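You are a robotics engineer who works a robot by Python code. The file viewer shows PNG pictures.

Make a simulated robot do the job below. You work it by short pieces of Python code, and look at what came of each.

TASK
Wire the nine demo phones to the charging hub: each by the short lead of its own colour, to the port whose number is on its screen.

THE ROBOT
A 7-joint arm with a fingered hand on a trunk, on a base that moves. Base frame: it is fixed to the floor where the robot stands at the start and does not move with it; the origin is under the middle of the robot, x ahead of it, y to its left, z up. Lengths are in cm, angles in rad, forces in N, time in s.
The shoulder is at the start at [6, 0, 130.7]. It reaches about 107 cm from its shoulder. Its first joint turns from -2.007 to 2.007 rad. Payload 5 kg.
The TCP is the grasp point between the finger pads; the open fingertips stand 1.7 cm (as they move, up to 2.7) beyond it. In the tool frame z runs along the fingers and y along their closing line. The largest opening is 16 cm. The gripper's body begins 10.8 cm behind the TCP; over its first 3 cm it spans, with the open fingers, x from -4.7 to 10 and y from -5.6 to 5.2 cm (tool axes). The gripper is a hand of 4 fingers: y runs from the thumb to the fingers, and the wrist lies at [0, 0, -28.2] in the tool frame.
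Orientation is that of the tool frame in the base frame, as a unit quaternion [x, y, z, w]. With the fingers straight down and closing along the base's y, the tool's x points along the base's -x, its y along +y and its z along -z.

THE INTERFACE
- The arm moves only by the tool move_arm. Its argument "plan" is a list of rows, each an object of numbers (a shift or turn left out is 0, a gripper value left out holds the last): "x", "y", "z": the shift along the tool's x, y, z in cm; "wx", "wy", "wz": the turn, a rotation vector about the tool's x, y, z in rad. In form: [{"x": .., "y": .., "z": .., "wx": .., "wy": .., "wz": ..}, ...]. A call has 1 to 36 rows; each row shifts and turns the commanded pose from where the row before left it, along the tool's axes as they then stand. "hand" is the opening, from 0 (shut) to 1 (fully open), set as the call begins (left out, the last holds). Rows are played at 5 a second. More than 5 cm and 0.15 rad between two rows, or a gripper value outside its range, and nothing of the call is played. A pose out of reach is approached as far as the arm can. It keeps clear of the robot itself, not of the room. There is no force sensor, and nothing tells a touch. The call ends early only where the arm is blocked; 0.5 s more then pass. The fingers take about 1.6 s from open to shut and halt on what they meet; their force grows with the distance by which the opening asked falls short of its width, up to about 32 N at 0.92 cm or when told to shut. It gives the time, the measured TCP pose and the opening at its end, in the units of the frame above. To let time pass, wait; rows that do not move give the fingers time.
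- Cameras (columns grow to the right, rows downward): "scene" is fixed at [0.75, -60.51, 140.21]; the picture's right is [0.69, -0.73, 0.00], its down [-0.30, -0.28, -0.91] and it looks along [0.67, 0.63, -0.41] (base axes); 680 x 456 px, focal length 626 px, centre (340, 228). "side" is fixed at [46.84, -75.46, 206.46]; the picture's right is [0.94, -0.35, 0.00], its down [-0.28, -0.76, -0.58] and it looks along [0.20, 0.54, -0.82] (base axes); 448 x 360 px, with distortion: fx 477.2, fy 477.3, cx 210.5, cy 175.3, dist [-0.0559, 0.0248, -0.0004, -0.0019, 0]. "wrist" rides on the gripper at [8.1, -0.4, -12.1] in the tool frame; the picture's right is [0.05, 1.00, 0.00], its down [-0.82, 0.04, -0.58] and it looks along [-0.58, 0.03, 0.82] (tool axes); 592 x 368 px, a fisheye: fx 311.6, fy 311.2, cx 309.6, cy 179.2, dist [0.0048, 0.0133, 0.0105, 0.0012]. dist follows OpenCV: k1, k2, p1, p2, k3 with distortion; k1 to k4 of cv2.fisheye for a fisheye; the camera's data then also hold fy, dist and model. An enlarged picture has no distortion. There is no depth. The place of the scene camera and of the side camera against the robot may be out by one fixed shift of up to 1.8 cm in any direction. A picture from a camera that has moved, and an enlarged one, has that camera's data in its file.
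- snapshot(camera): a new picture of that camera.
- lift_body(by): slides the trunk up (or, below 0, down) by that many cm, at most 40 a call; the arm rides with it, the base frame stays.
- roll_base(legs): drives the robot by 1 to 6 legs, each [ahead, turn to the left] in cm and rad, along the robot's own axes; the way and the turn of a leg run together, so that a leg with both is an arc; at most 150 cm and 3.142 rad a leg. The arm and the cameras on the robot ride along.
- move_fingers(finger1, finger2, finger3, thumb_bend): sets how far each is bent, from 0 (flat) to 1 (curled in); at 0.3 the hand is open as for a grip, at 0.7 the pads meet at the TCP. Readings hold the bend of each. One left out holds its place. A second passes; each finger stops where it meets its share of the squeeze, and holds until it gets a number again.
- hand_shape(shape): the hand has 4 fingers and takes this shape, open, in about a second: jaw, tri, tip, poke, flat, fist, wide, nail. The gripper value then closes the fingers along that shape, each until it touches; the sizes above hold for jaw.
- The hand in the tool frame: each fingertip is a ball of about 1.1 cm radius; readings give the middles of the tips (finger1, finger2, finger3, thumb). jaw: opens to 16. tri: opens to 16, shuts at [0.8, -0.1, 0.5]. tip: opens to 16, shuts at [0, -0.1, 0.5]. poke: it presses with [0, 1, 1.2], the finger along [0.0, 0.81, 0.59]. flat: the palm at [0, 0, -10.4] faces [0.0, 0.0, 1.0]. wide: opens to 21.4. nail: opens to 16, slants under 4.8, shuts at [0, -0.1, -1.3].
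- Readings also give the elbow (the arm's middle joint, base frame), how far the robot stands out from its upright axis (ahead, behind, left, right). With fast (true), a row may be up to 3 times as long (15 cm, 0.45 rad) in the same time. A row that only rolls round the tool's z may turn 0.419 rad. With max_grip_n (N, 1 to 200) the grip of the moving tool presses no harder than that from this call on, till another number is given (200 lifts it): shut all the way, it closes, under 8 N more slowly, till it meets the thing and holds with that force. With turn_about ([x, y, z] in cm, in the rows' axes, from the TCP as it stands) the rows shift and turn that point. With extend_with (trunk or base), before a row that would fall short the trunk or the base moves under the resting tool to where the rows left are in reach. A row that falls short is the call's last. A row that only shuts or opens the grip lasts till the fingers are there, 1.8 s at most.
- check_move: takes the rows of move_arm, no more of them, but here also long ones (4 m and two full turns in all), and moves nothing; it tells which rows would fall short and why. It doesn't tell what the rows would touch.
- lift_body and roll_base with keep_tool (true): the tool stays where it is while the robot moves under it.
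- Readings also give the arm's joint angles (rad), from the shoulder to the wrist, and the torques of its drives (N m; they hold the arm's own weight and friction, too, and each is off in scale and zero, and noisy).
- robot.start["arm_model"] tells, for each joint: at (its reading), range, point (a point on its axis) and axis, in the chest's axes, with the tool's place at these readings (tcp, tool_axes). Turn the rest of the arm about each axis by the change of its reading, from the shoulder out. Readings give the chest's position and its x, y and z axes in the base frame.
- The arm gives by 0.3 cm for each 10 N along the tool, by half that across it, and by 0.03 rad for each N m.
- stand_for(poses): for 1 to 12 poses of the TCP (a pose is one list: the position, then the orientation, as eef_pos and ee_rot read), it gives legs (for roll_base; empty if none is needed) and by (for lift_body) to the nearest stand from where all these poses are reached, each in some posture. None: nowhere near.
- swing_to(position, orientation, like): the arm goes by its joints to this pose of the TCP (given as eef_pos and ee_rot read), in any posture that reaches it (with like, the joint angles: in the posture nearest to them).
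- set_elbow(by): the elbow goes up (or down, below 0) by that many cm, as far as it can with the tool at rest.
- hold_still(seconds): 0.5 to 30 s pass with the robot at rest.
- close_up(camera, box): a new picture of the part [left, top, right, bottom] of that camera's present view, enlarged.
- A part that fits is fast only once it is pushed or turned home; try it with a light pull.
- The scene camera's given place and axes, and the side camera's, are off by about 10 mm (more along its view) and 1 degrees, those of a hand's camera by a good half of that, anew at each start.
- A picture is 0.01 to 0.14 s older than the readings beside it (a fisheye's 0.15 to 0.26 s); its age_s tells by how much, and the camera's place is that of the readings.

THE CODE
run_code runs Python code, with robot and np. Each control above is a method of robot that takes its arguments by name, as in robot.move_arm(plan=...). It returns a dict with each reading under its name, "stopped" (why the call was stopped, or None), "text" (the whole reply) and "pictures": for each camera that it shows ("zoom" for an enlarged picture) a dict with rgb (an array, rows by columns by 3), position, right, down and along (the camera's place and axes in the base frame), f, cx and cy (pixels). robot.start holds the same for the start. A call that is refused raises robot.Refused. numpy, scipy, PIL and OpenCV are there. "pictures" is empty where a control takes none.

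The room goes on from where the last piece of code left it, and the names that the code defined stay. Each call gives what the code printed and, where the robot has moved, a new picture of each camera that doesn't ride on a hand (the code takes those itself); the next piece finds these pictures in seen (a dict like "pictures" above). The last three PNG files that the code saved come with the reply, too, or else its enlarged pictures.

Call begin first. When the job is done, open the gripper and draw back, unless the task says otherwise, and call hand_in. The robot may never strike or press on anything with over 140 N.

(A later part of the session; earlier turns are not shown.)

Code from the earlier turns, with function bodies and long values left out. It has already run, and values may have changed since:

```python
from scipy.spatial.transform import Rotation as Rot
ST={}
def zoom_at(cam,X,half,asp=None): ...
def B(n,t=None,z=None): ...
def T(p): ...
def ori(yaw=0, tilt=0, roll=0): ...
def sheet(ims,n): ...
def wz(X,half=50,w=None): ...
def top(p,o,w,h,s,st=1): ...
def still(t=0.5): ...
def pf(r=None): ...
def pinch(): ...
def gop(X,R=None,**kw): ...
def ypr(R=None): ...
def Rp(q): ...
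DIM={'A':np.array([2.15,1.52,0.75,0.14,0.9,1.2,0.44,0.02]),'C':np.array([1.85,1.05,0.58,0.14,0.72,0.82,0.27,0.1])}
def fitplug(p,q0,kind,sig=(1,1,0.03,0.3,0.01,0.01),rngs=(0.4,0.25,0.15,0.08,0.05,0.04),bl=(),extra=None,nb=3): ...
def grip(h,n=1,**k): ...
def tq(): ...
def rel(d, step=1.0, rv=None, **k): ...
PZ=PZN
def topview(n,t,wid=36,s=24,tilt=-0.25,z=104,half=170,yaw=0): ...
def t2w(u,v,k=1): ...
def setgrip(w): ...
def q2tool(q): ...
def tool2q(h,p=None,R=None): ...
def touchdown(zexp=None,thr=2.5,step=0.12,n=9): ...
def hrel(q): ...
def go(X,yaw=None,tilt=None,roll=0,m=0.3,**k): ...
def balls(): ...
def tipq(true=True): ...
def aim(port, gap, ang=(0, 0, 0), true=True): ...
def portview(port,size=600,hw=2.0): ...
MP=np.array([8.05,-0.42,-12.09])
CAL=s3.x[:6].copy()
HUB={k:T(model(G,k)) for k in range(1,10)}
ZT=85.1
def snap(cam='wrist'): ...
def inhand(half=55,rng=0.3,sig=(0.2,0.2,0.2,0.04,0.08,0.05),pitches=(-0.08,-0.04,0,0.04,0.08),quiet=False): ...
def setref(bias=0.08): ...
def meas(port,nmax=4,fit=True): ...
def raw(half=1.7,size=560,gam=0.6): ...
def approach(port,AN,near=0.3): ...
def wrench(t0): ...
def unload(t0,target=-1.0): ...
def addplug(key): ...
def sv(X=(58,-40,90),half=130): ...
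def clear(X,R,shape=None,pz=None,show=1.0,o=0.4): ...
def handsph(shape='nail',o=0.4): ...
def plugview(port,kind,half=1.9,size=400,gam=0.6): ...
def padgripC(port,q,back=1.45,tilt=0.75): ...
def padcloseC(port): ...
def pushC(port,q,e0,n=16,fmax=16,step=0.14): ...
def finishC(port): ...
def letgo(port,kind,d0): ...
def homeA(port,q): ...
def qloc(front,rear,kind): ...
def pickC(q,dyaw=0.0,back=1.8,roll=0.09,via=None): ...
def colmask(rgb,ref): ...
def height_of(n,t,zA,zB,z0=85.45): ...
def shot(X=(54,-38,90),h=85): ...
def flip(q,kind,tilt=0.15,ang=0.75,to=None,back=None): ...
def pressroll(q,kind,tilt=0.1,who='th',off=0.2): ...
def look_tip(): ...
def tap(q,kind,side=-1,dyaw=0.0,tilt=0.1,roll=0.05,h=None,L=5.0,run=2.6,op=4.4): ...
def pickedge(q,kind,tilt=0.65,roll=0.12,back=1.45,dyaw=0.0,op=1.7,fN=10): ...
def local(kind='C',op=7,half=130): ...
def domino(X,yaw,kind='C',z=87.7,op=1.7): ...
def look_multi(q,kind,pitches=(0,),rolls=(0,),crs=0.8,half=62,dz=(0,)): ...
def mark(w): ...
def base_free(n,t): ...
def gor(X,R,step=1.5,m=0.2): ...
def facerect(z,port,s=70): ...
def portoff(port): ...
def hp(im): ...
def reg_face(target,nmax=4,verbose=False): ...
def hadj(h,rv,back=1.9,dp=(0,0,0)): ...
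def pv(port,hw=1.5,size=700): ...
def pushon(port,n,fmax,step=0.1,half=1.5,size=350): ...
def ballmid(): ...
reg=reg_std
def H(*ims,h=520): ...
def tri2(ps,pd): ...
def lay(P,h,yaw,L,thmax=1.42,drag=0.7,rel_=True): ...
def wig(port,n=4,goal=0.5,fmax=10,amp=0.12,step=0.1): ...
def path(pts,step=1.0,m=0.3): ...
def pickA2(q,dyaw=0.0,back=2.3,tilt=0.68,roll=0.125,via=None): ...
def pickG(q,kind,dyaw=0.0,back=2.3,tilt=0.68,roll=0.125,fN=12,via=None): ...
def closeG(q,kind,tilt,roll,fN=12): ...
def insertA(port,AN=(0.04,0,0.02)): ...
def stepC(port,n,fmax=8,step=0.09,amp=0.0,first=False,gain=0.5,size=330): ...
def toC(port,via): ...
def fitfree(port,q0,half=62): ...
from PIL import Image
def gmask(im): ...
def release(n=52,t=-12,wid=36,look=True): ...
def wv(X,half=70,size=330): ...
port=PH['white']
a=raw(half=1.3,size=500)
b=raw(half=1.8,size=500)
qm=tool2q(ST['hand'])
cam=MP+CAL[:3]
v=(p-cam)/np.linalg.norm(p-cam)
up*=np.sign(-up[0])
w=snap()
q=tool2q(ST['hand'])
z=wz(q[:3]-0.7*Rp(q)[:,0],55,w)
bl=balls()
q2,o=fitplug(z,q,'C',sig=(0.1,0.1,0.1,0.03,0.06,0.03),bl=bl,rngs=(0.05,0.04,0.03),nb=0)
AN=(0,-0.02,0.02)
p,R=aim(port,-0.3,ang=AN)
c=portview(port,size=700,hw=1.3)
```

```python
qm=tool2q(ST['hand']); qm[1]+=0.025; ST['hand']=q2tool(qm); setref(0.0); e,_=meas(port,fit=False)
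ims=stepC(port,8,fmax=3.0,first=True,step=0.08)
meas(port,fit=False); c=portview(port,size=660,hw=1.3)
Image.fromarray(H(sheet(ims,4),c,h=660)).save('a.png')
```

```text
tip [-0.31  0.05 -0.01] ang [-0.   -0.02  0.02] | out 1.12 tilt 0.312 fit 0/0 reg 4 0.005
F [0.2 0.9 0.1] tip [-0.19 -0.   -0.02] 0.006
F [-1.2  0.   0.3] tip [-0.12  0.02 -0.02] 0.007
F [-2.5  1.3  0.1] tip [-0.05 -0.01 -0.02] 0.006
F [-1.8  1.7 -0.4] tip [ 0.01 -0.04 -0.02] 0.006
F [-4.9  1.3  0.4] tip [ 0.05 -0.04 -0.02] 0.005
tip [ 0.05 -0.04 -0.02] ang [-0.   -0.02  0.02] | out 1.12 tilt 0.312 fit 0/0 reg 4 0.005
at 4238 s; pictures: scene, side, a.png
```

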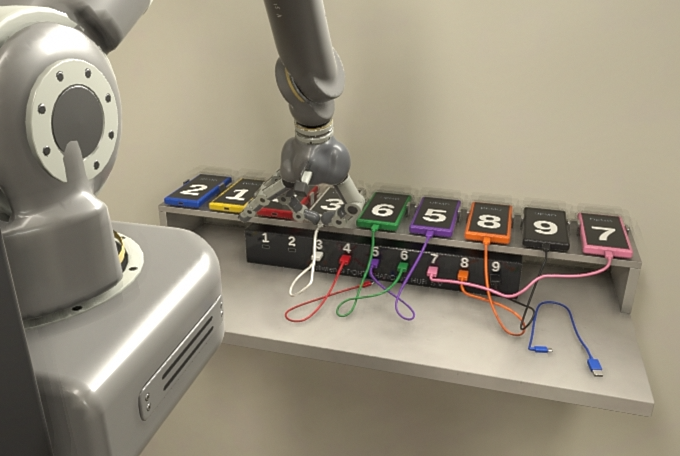

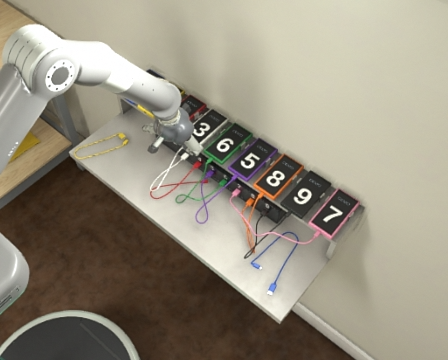

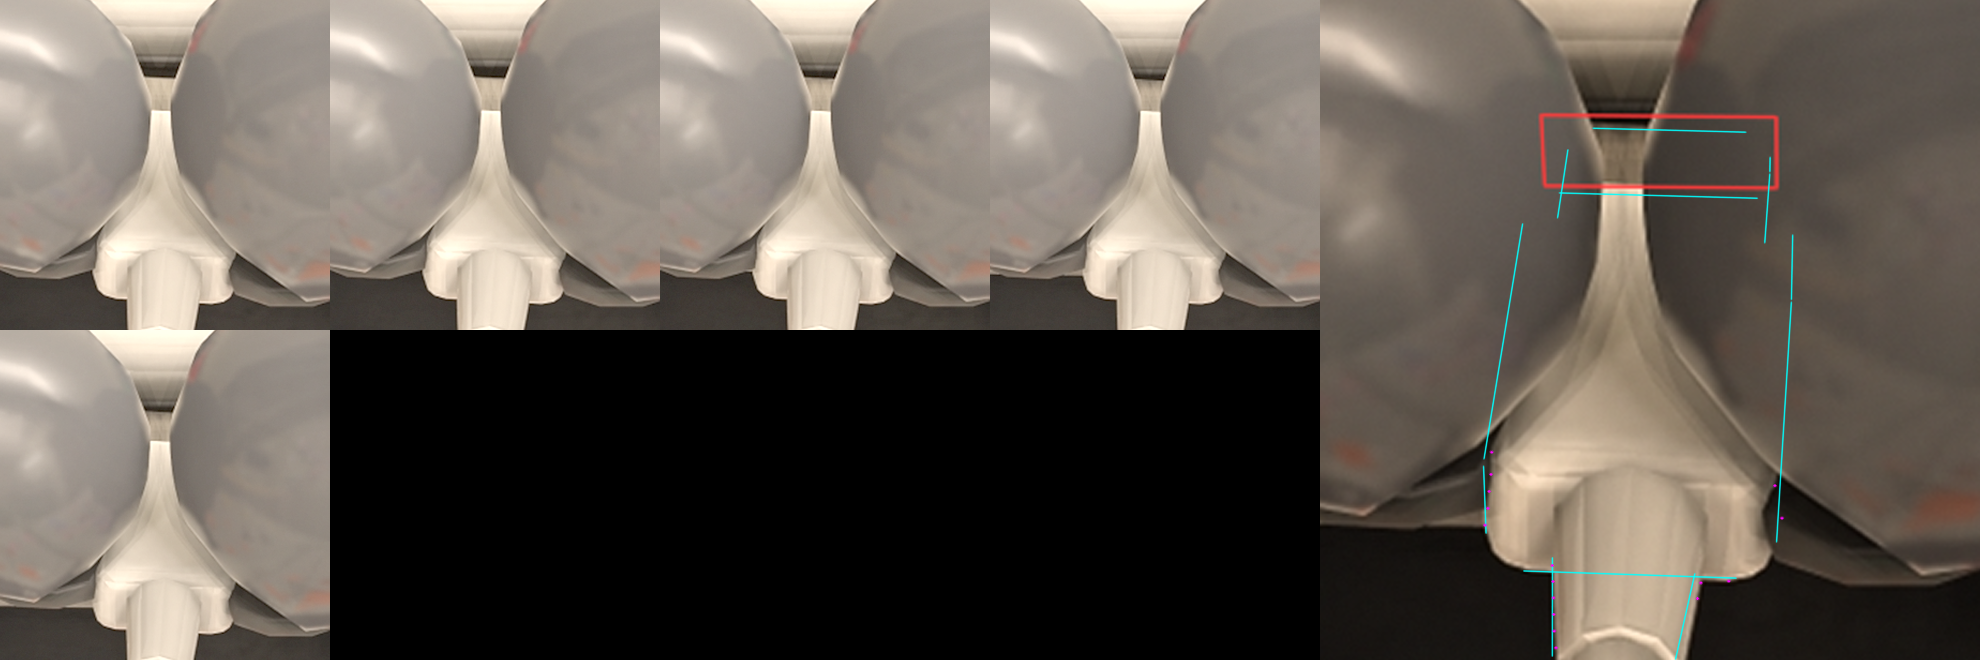

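```python
ims=[]
for dx,dy in ((0,0.07),(0.04,0.05),(0.05,-0.1),(0.05,0.1),(0.04,-0.1),(0.04,0.06)):
    f=wrench(ST['t0']); rel([dx if f[0]>-6 else 0,dy,0]); still(); f=wrench(ST['t0']); reg(port); e=tipq()[0]-port; print('F',f[:3].round(1),'Mz %.2f'%f[5],'tip',e.round(2)); ims.append(raw(half=1.3,size=330))
Image.fromarray(sheet(ims,3)).save('a.png')
```

```text
F [-5.7 -1.6  0.8] Mz -0.11 tip [ 0.04 -0.03 -0.01]
F [-4.7 -1.8 -0.2] Mz -0.23 tip [ 0.06 -0.01 -0.02]
F [-3.1  0.1  1. ] Mz -0.22 tip [ 0.06 -0.02 -0.05]
F [-4.1 -3.1 -0.3] Mz -0.10 tip [ 0.06 -0.   -0.03]
F [-4.2  0.1 -0.5] Mz -0.25 tip [ 0.1  -0.01 -0.04]
F [-6.8 -0.1  0.1] Mz -0.08 tip [ 0.11 -0.02 -0.04]
at 4243 s; pictures: scene, side, a.png
```

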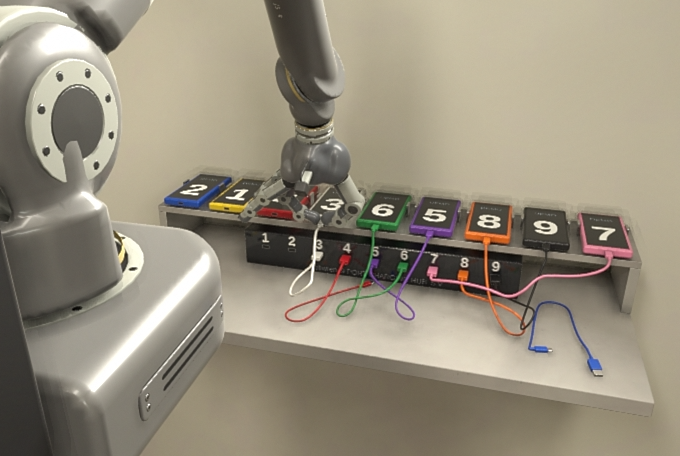

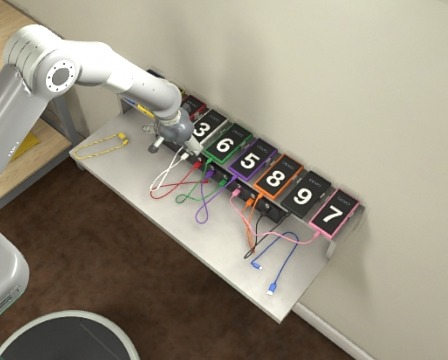

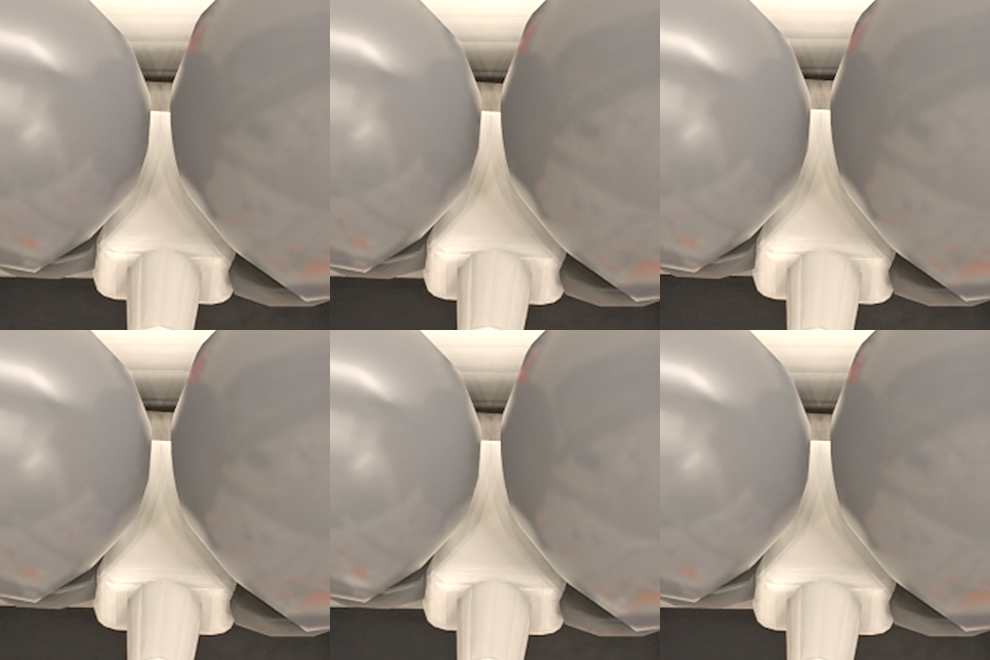

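```python
ims=[]; s=-1
for i in range(7):
    f=wrench(ST['t0']); x0=e[0]; rel([0.07 if f[0]>-10.5 else 0,s*0.07+f[1]/150,0.008]); s=-s; still(); f=wrench(ST['t0']); reg(port); e=tipq()[0]-port; print('F',f[:3].round(1),'Mz %.2f'%f[5],'tip',e.round(2)); ims.append(raw(half=1.3,size=330))
    if e[0]-x0>0.15: break
Image.fromarray(sheet(ims,4)).save('a.png')
```

```text
F [-7.5 -0.2  0.5] Mz -0.26 tip [ 0.11 -0.02 -0.04]
F [-3.9 -0.8  0.5] Mz -0.17 tip [ 0.46  0.02 -0.04]
at 4245 s; pictures: scene, side, a.png
```

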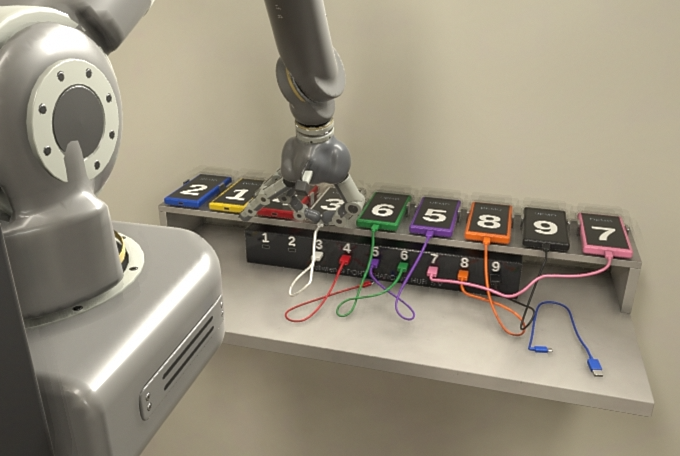

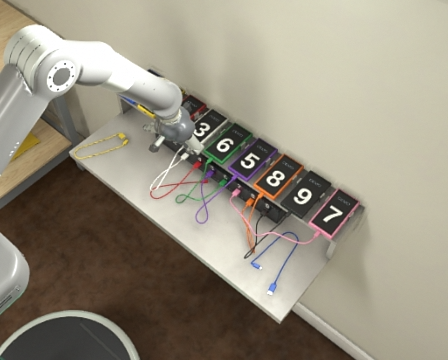

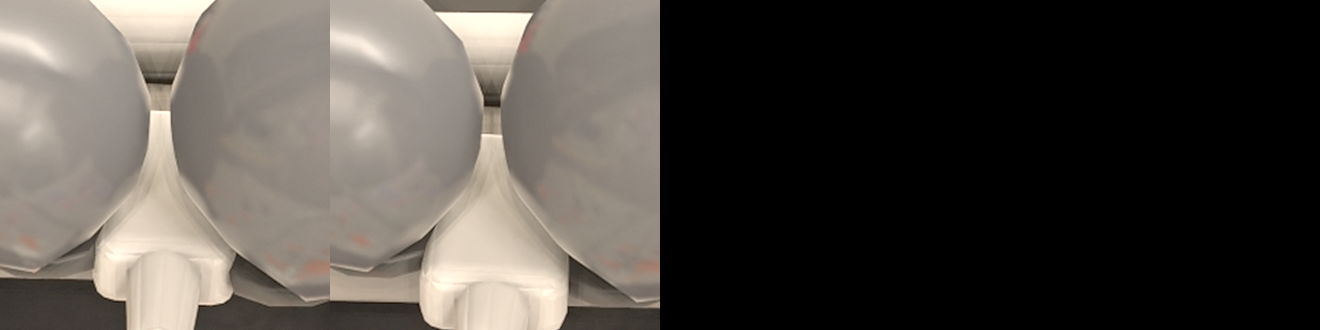

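```python
q,o=letgo(port,'C',0.15); print(q-np.r_[port,0,0,0])
Image.fromarray(H(o['im'],plugview(port,'C',half=2.0,size=500),h=500)).save('a.png')
```

```text
unloaded [ 3.   0.5 -0.1 -0.6  0.  -0.3]
gap to face 0.69 (in 0.03) ang [ 0.1  -0.01  0.06] fit 54/56
[-0.693 -0.082  0.028  0.1   -0.015  0.059]
at 4248 s; pictures: scene, side, a.png
```

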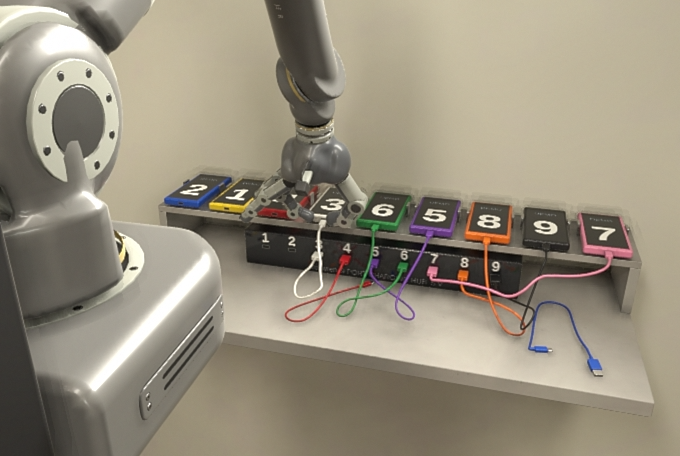

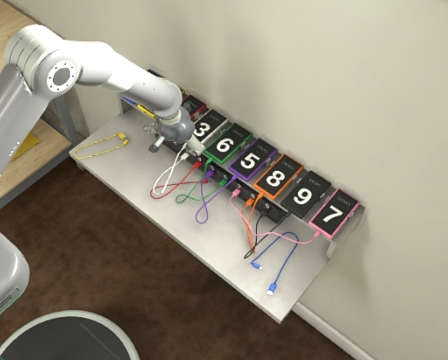

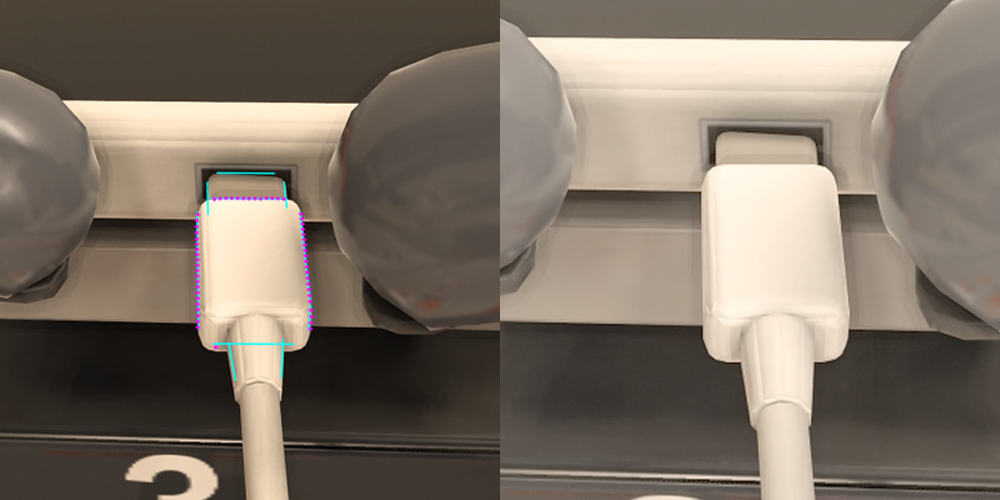

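```python
rel([0,-0.2,0.5],0.3); q,o=padgripC(port,q); print(q-np.r_[port,0,0,0])
Image.fromarray(H(o['im'],plugview(port,'C',half=2.0,size=500),h=500)).save('a.png')
```

```text
clear [('f2', 'phones', 0.28), ('th', 'phones', 0.03)]
gap to face 0.49 (in 0.23) ang [0.05 0.07 0.04] fit 23/28
at [0.05 0.01 0.  ] [array([-1.22,  2.28, -0.08]), array([-1.55, -2.19, -0.02])] [-0.05 -0.12  0.05]
gap to face 0.77 (in -0.05) ang [0.1  0.04 0.04] fit 34/34
at [-0.02 -0.11 -0.01] [array([-1.22,  2.17,  0.06]), array([-1.55, -2.3 ,  0.05])] [ 0.02 -0.02 -0.06]
[-0.768 -0.087 -0.005  0.101  0.041  0.039]
at 4255 s; pictures: scene, side, a.png
```

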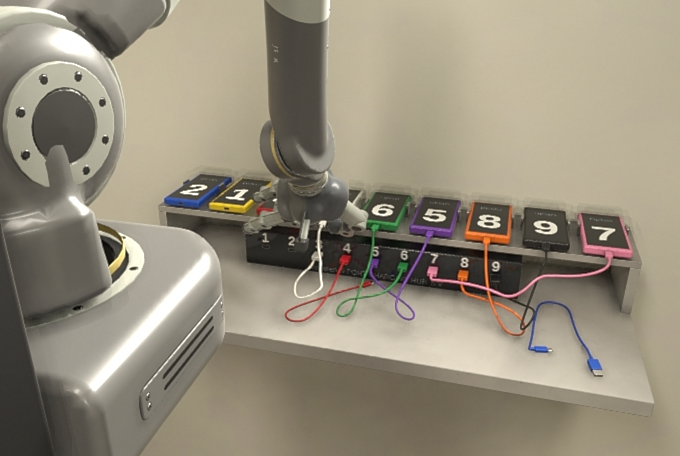

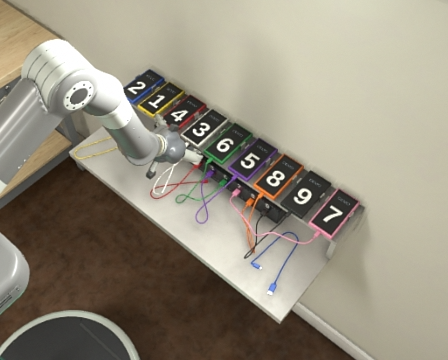

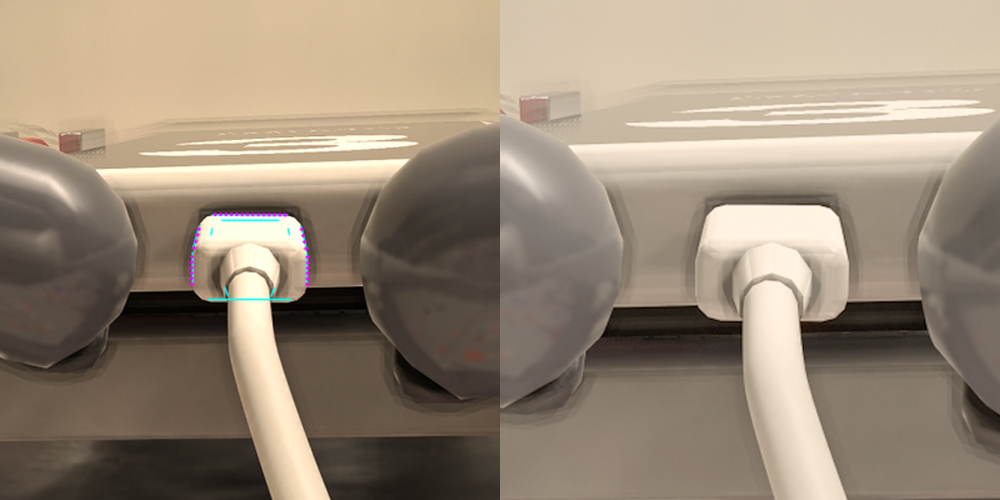

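```python
q[0]=port[0]-0.66
e0,b=padcloseC(port); ims=pushC(port,q,e0)
Image.fromarray(sheet([b]+ims,4)).save('a.png')
```

```text
fingers 12.88 [0.01, 0.74, 0.01, 0.87] [[3.04, 12.59, -1.65], [0.0, 1.31, -1.22], [-3.01, 12.46, -1.39], [-0.03, -1.46, -1.58]]
F [ 0.2  1.4 -0.   0.   0.1  0.1] [-2.15 -0.24  0.04] [-2.14 -0.21  0.03]
F [-1.9  2.  -1. ] [-2.15 -0.21  0.04] 0.005
F [-4.2  0.8 -1.2] [-2.11 -0.19  0.05] 0.006
F [-5.4 -0.7 -2.4] [-2.05 -0.17  0.09] 0.007
F [-5.8 -0.9 -2.9] [-2.05 -0.17  0.1 ] 0.007
F [-7.7 -3.  -0.3] [-1.92 -0.13  0.13] 0.007
F [-8.8 -2.8 -1. ] [-1.86 -0.12  0.11] 0.006
F [-12.5  -3.3   0.9] [-1.82 -0.12  0.09] 0.008
F [-12.1  -4.1  -0.4] [-1.75 -0.12  0.07] 0.007
F [-10.5  -5.3  -1.4] [-1.41 -0.07  0.08] 0.005
F [-14.3  -2.9   0.7] [-1.41 -0.07  0.07] 0.006
F [-13.7  -3.7  -3.1] [-1.38 -0.07  0.07] 0.006
F [-15.4  -6.4  -2.6] [-1.38 -0.06  0.08] 0.006
F [-18.8  -5.4  -2.5] [-1.35 -0.05  0.07] 0.006
at 4273 s; pictures: scene, side, a.png
```

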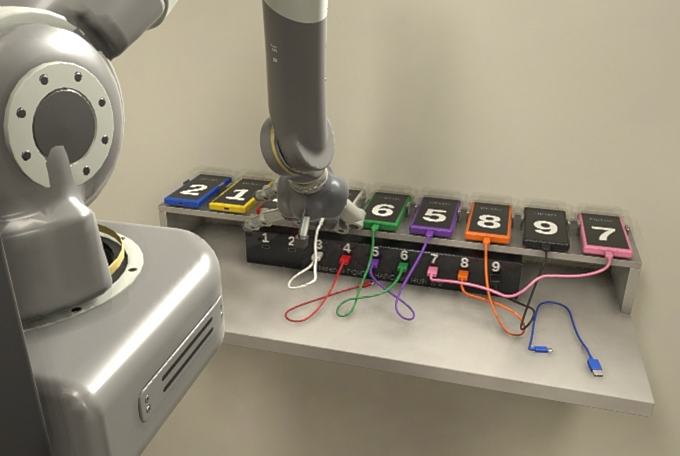

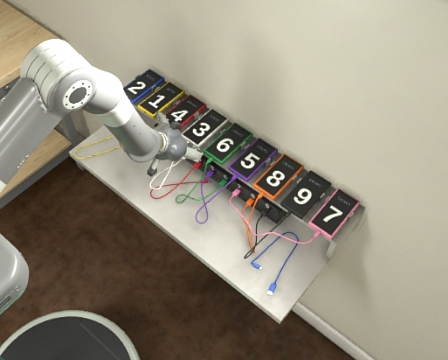

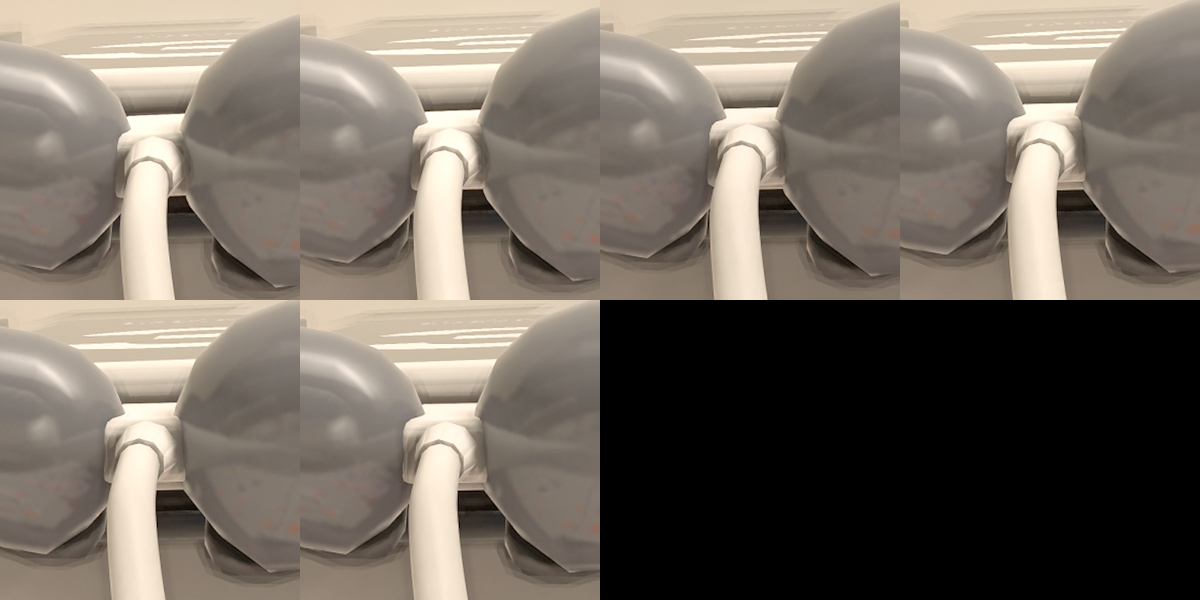

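```python
im=finishC(port); Image.fromarray(im).save('a.png')
```

```text
unloaded [-3.2 -1.4 -0.1 -0.   0.  -0. ]
gap to face 0.00 (in 0.72) ang [-0.01  0.01 -0.05] fit 39/46
at 4284 s; pictures: scene, side, a.png
```

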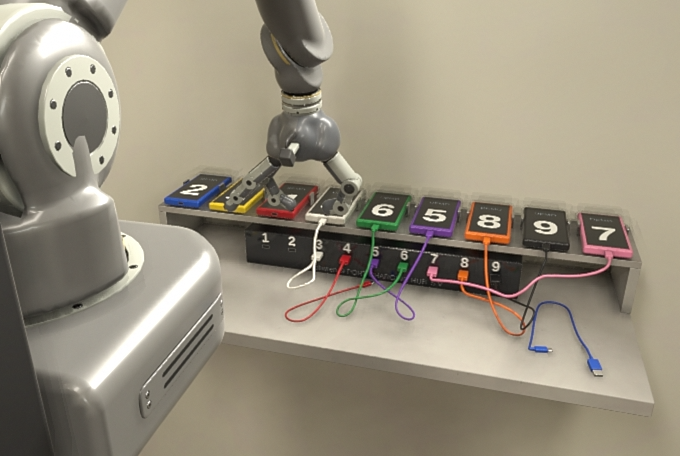

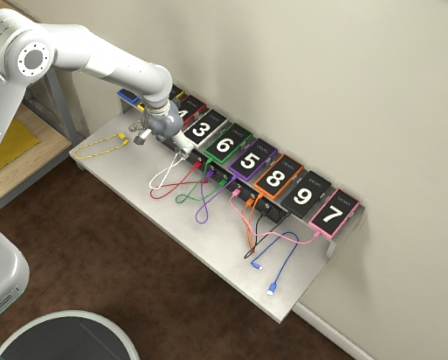

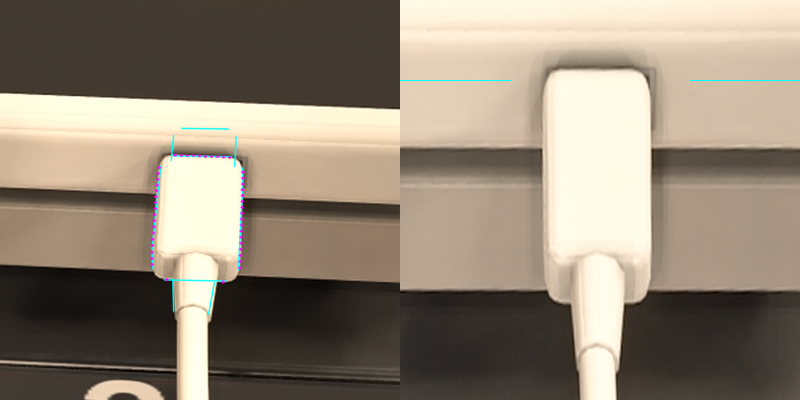

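```python
addplug('white'); go([54,-24,106],0,0.0,0,step=2.5); setgrip(14); im=topview(52,-20,40,24,z=106,half=190); ST['yaw']=0; Image.fromarray(im).save('a.png')
go([52,-42,108],0,-0.25,0,step=4); im=topview(52,-61,36,28,z=107,half=190); Image.fromarray(im).save('b.png'); print(ST['r']['joint angles'])
Image.fromarray(H(zoom_at('scene',B([60,-63,88]),75)['rgb'],sv((58,-63,88),60),h=480)).save('c.png')
```

```text
[0.515, 0.92, -0.14, 1.222, -0.442, 1.435, -2.553]
at 4292 s; pictures: scene, side, a.png, b.png, c.png
```

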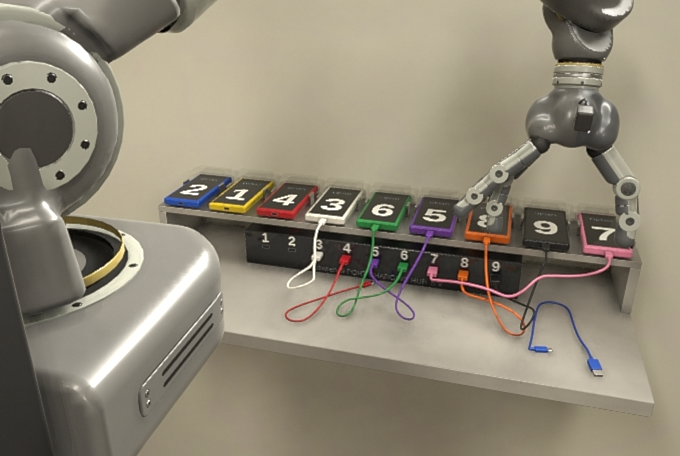

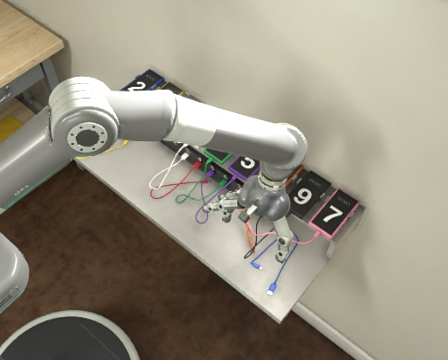

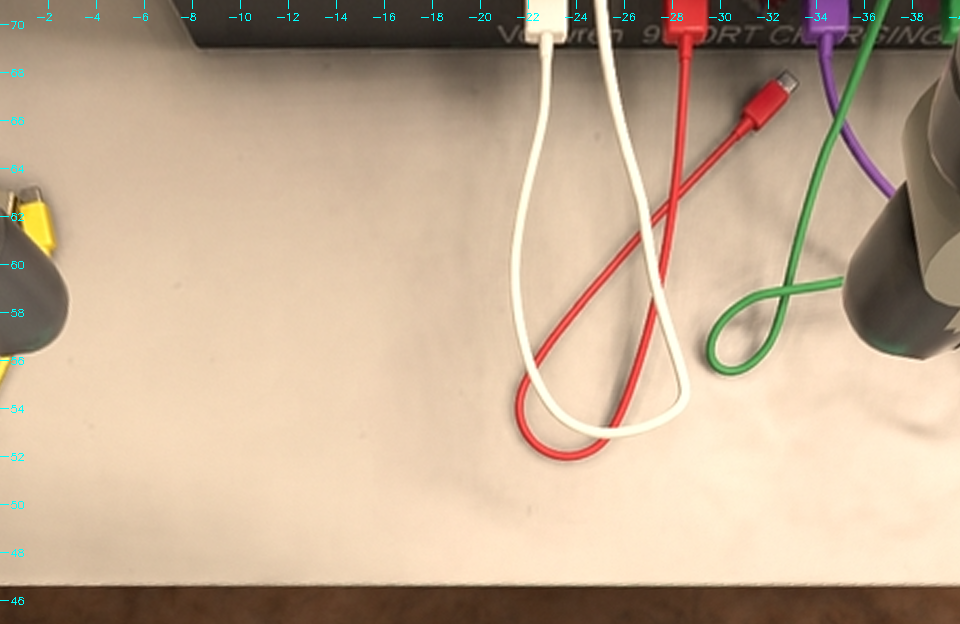

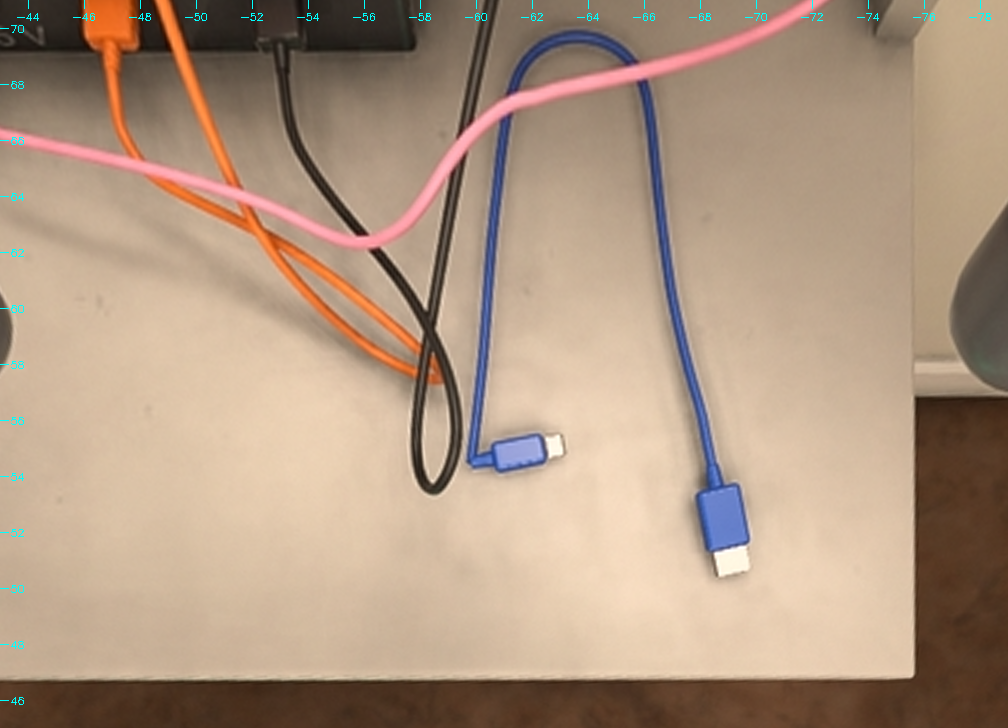

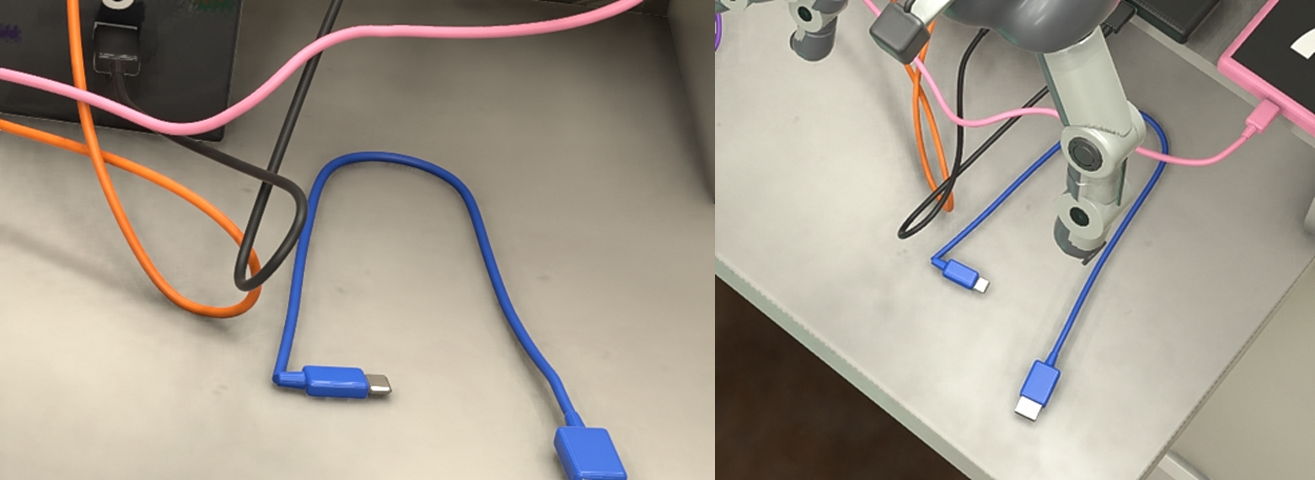

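```python
ST['yaw']=0; setgrip(1.4); go([50,-30,108],0,0,0,step=4); go([49,-13,100],1.2,0,0,step=3); go([49,-13,87.8],1.2,0,0,step=2); still(); t0=tq(); print(ST['r']['joint angles'])
ims=[]
for t in (-20,-25,-29):
    go([49,t,87.8],1.2,0,0,step=0.7); still(); print(wrench(t0).round(1)); ims.append(zoom_at('scene',B([58,-27,90]),70)['rgb'])
Image.fromarray(H(*ims,h=400)).save('a.png')
```

```text
[-0.077, 0.932, 0.141, 1.902, -0.45, 0.389, -2.344]
[-0.3 -0.4  1.5  0.2 -0.1  0. ]
[ 0.3 -0.6  1.3  0.2  0.1 -0. ]
[-0.3 -0.7  1.8  0.1 -0.1 -0. ]
at 4309 s; pictures: scene, side, a.png
```

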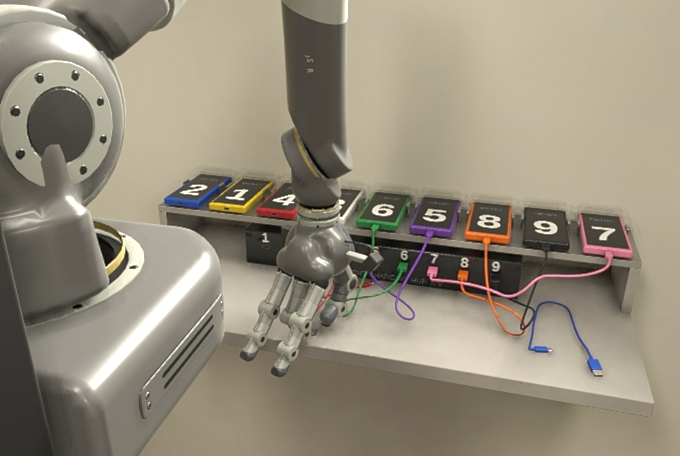

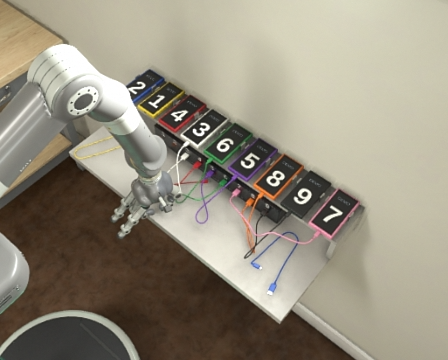

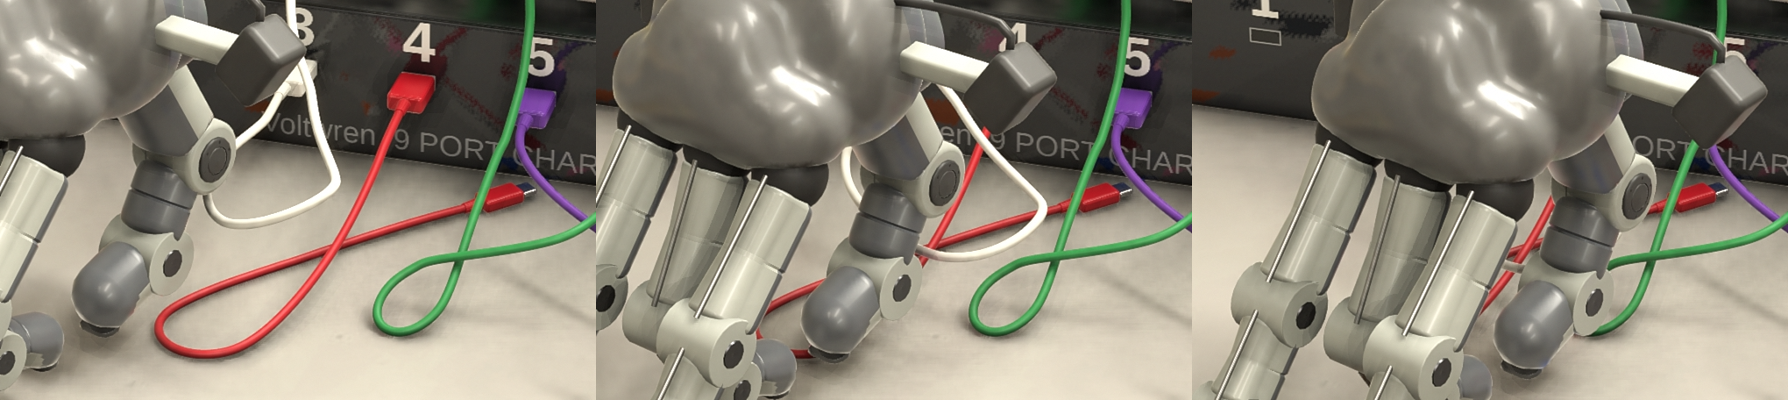

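```python
a=sv((58,-27,89),45)
go([43,-29,87.8],1.2,0,0,step=1); go([44,-27,100],1.2,0,0,step=2.5); go([52,-22,104],0,0,0,step=3); setgrip(14); im=topview(52,-22,36,28,z=106,half=190); ST['yaw']=0
Image.fromarray(im).save('a.png'); Image.fromarray(H(a,zoom_at('scene',B([58,-27,90]),70)['rgb'],h=456)).save('b.png')
```

```text
at 4318 s; pictures: scene, side, a.png, b.png
```

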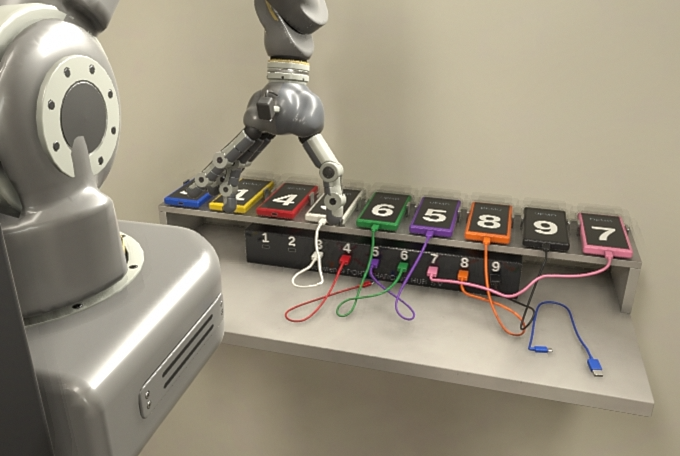

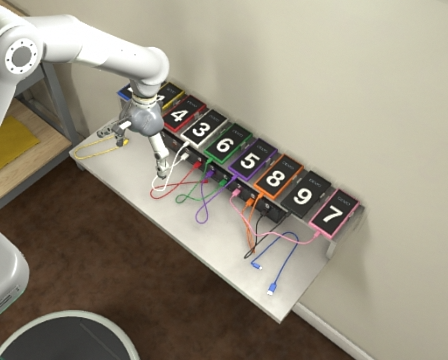

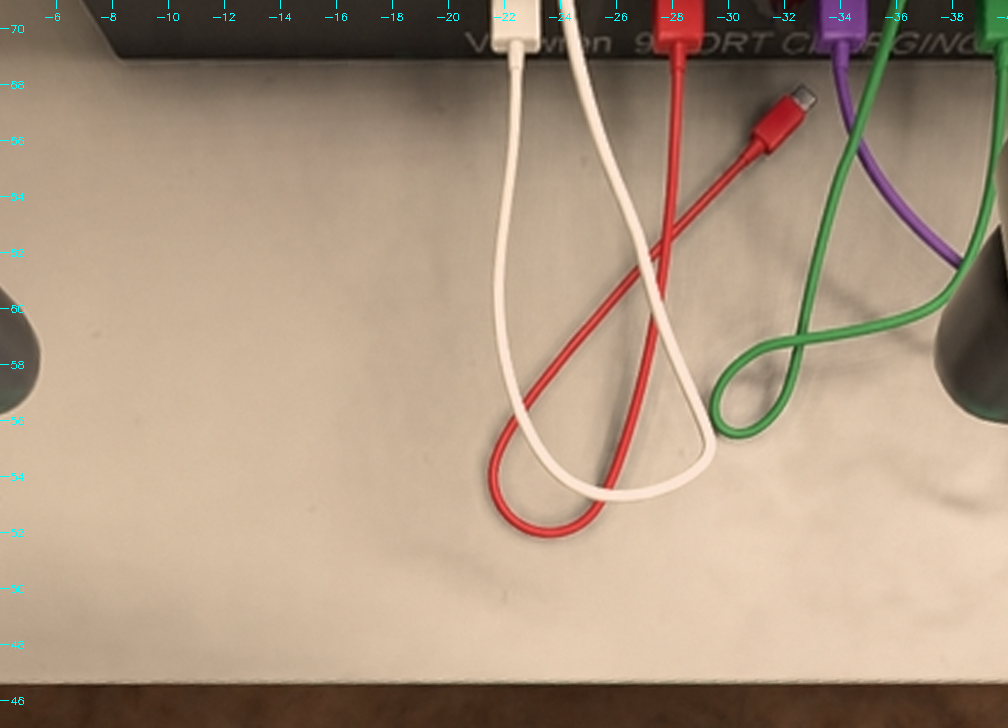

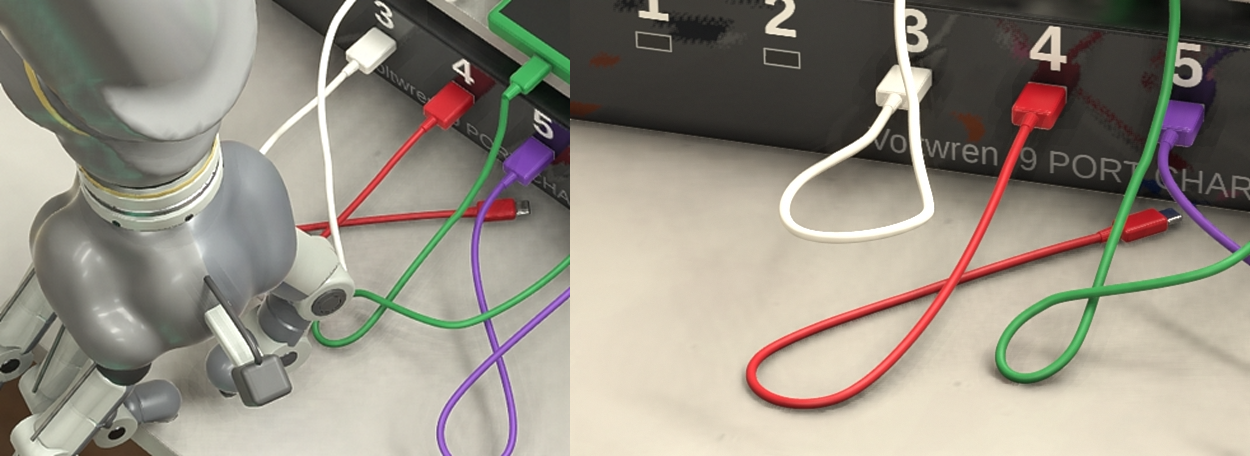

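```python
a=t2w(537,392); b=t2w(580,335); print(a,b); yc=np.arctan2(b[1]-a[1],b[0]-a[0]); print(yc); yw=-0.58-np.pi
for tl,rl in ((-0.6,0.1),(-0.6,0.13),(-0.5,0.1)):
    R=ori(yw,tl,rl); print(tl,rl,clear([a[0],a[1],ZT+1.3],R,show=0.8,o=0.3))
R=ori(yw,-0.6,0.12)
for nm,s in handsph('nail',0.3).items():
    s=np.array(s); c=T(B(np.array([a[0],a[1],ZT+1.3]))-R@PZ+s[:,:3]@R.T); print(nm,np.c_[c,s[:,3]][::4].round(1).tolist())
print(ST['r']['joint angles'])
setgrip(1.5); go([48,-18,103],-2.0,0,0,step=3); go([48,-18,100],yw,-0.2,0.05,step=3); print(ST['r']['joint angles'])
go([49,-18,93],yw,-0.6,0.12,step=2,astep=0.08); still(); print(ST['r']['joint angles'])
Image.fromarray(snap()['rgb']).save('a.png')
```

```text
[ 57.    -23.179] [ 59.036 -24.714]
-0.646302221915378
-0.6 0.1 [('f2', 'table', 0.32), ('th', 'table', -0.11), ('f3', 'table', -0.15)]
-0.6 0.13 [('f2', 'table', 0.38), ('th', 'table', -0.17), ('f3', 'table', 0.23)]
-0.5 0.1 [('f2', 'table', 0.32), ('th', 'table', -0.11), ('f3', 'table', 0.11)]
f2 [[56.0, -24.8, 86.6, 1.1], [54.3, -26.6, 87.4, 1.2], [51.7, -27.0, 90.6, 1.4], [50.9, -23.4, 94.2, 1.3]]
th [[58.0, -21.6, 86.3, 1.3], [59.1, -19.3, 86.5, 1.4], [59.0, -16.0, 88.9, 1.7], [55.6, -16.2, 93.1, 1.5]]
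f1 [[52.3, -34.7, 89.7, 1.2], [52.0, -32.2, 91.9, 1.2], [52.4, -28.6, 94.0, 1.4], [53.1, -24.6, 95.8, 1.3]]
f3 [[47.9, -32.3, 86.4, 1.2], [47.6, -29.9, 88.5, 1.2], [48.0, -26.2, 90.6, 1.4], [48.7, -22.2, 92.5, 1.3]]
palm [[51.9, -15.1, 94.6, 2.5], [48.7, -20.0, 95.3, 2.5], [51.9, -18.5, 96.3, 2.5], [55.3, -16.9, 97.2, 2.5], [52.1, -21.8, 97.9, 2.5], [45.4, -12.4, 109.1, 4.6]]
cam [[59.0, -22.0, 100.7, 2.6]]
[0.007, 0.693, 0.016, 1.691, -0.323, 1.183, -1.862]
[-0.969, 0.852, -0.904, 2.129, 0.86, 0.614, 1.388]
[-0.908, 0.955, -0.541, 2.176, 1.374, -0.199, 1.461]
at 4331 s; pictures: scene, side, a.png
```

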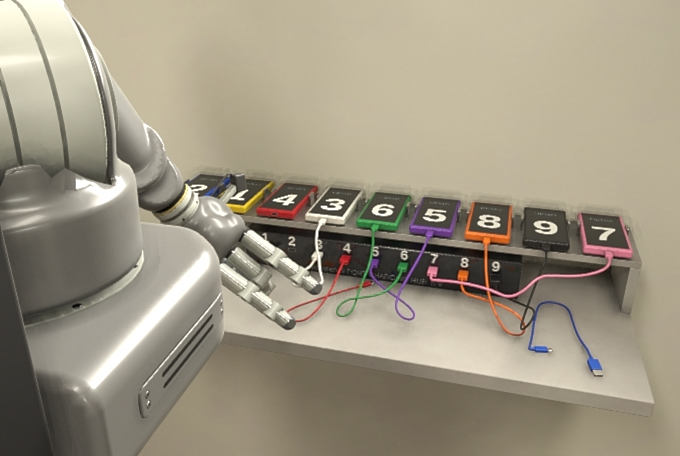

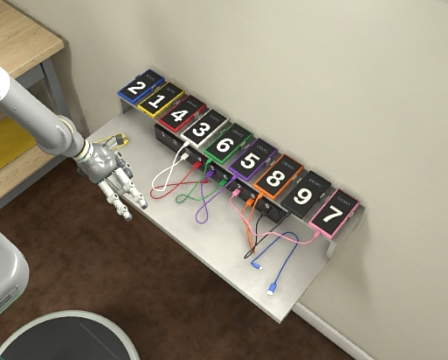

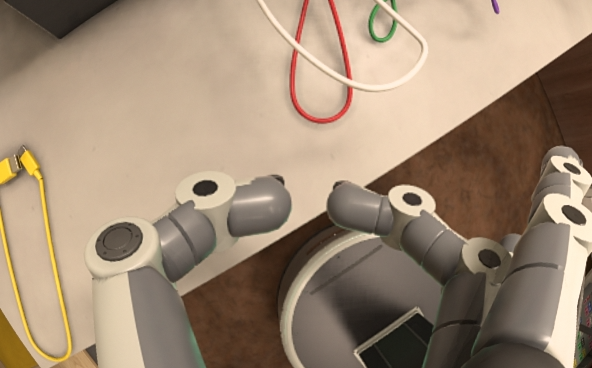

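```python
R=ori(yw,-0.6,0.12); X=np.array([a[0],a[1],87.4]); hv=np.array([np.cos(-0.58),np.sin(-0.58),0])
gop(X-hv*7+[0,0,0.3],R,step=1.5); gop(X,R,step=1.0); still(); snap(); rel(X-pinch()); still()
z=wz([a[0],a[1],85.3],90); im0=top(z,[57,-23,85.27],10,10,45,1); print(pinch(),[T(b[0]).round(2) for b in balls()])
Image.fromarray(H(im0,z['rgb'],sv((55,-24,88),45),h=450)).save('a.png')
```

```text
[ 57.196 -23.088  87.355] [array([ 56.22, -24.73,  87.46]), array([ 58.23, -21.49,  87.13])]
at 4336 s; pictures: scene, side, a.png
```

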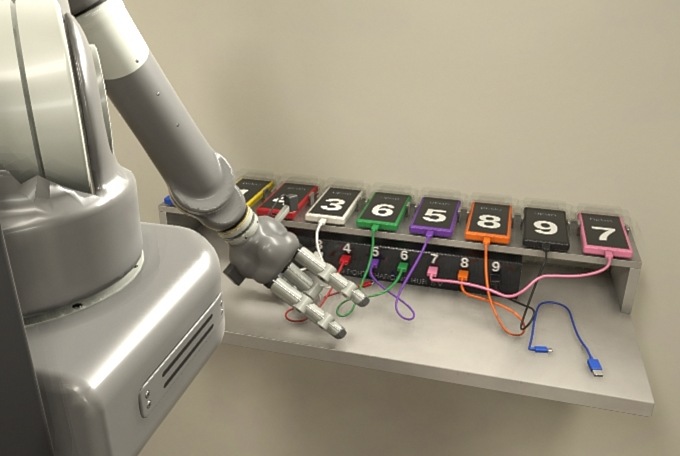

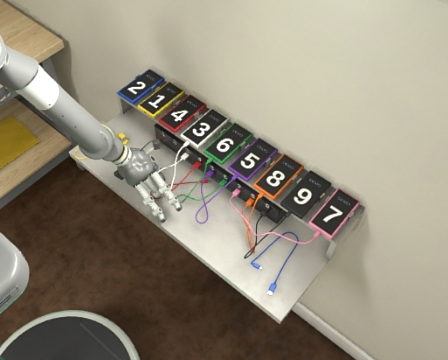

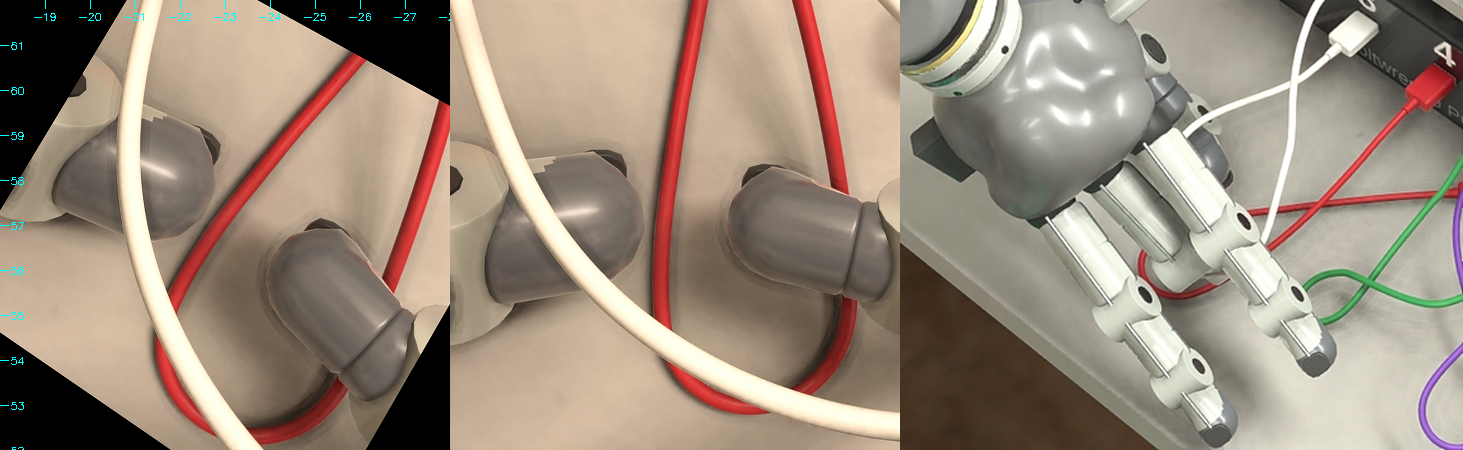

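```python
rel([0.12,0.27,0]); still(); touchdown(thr=3.5); a0=raw(half=2.2,size=350); grip(0.0,max_grip_n=20); still(1); pf(); rel([0,0,0.8]); still(); b0=raw(half=2.2,size=350)
X=pinch(); path([[54.3,-20.6,X[2]+0.2],[52.8,-17,X[2]+0.2]],0.6,m=0.1); still(); print(pinch(),np.linalg.norm(pinch()-(HUB[4]-[3,0,0])))
Image.fromarray(H(a0,b0,snap()['rgb'],sv((57,-24,88),45),h=380)).save('a.png')
```

```text
touch [ 57.113 -22.732  86.501] [-1.085  0.833  4.01 ]
nail 0.0 [0.13, 0.75, 0.09, 0.84] [[2.99, 11.1, -0.4], [-0.05, 0.64, -1.17], [-2.99, 11.6, -0.79], [0.08, -0.97, -1.44]]
[ 52.736 -16.862  87.321] 17.405668184772587
at 4353 s; pictures: scene, side, a.png
```

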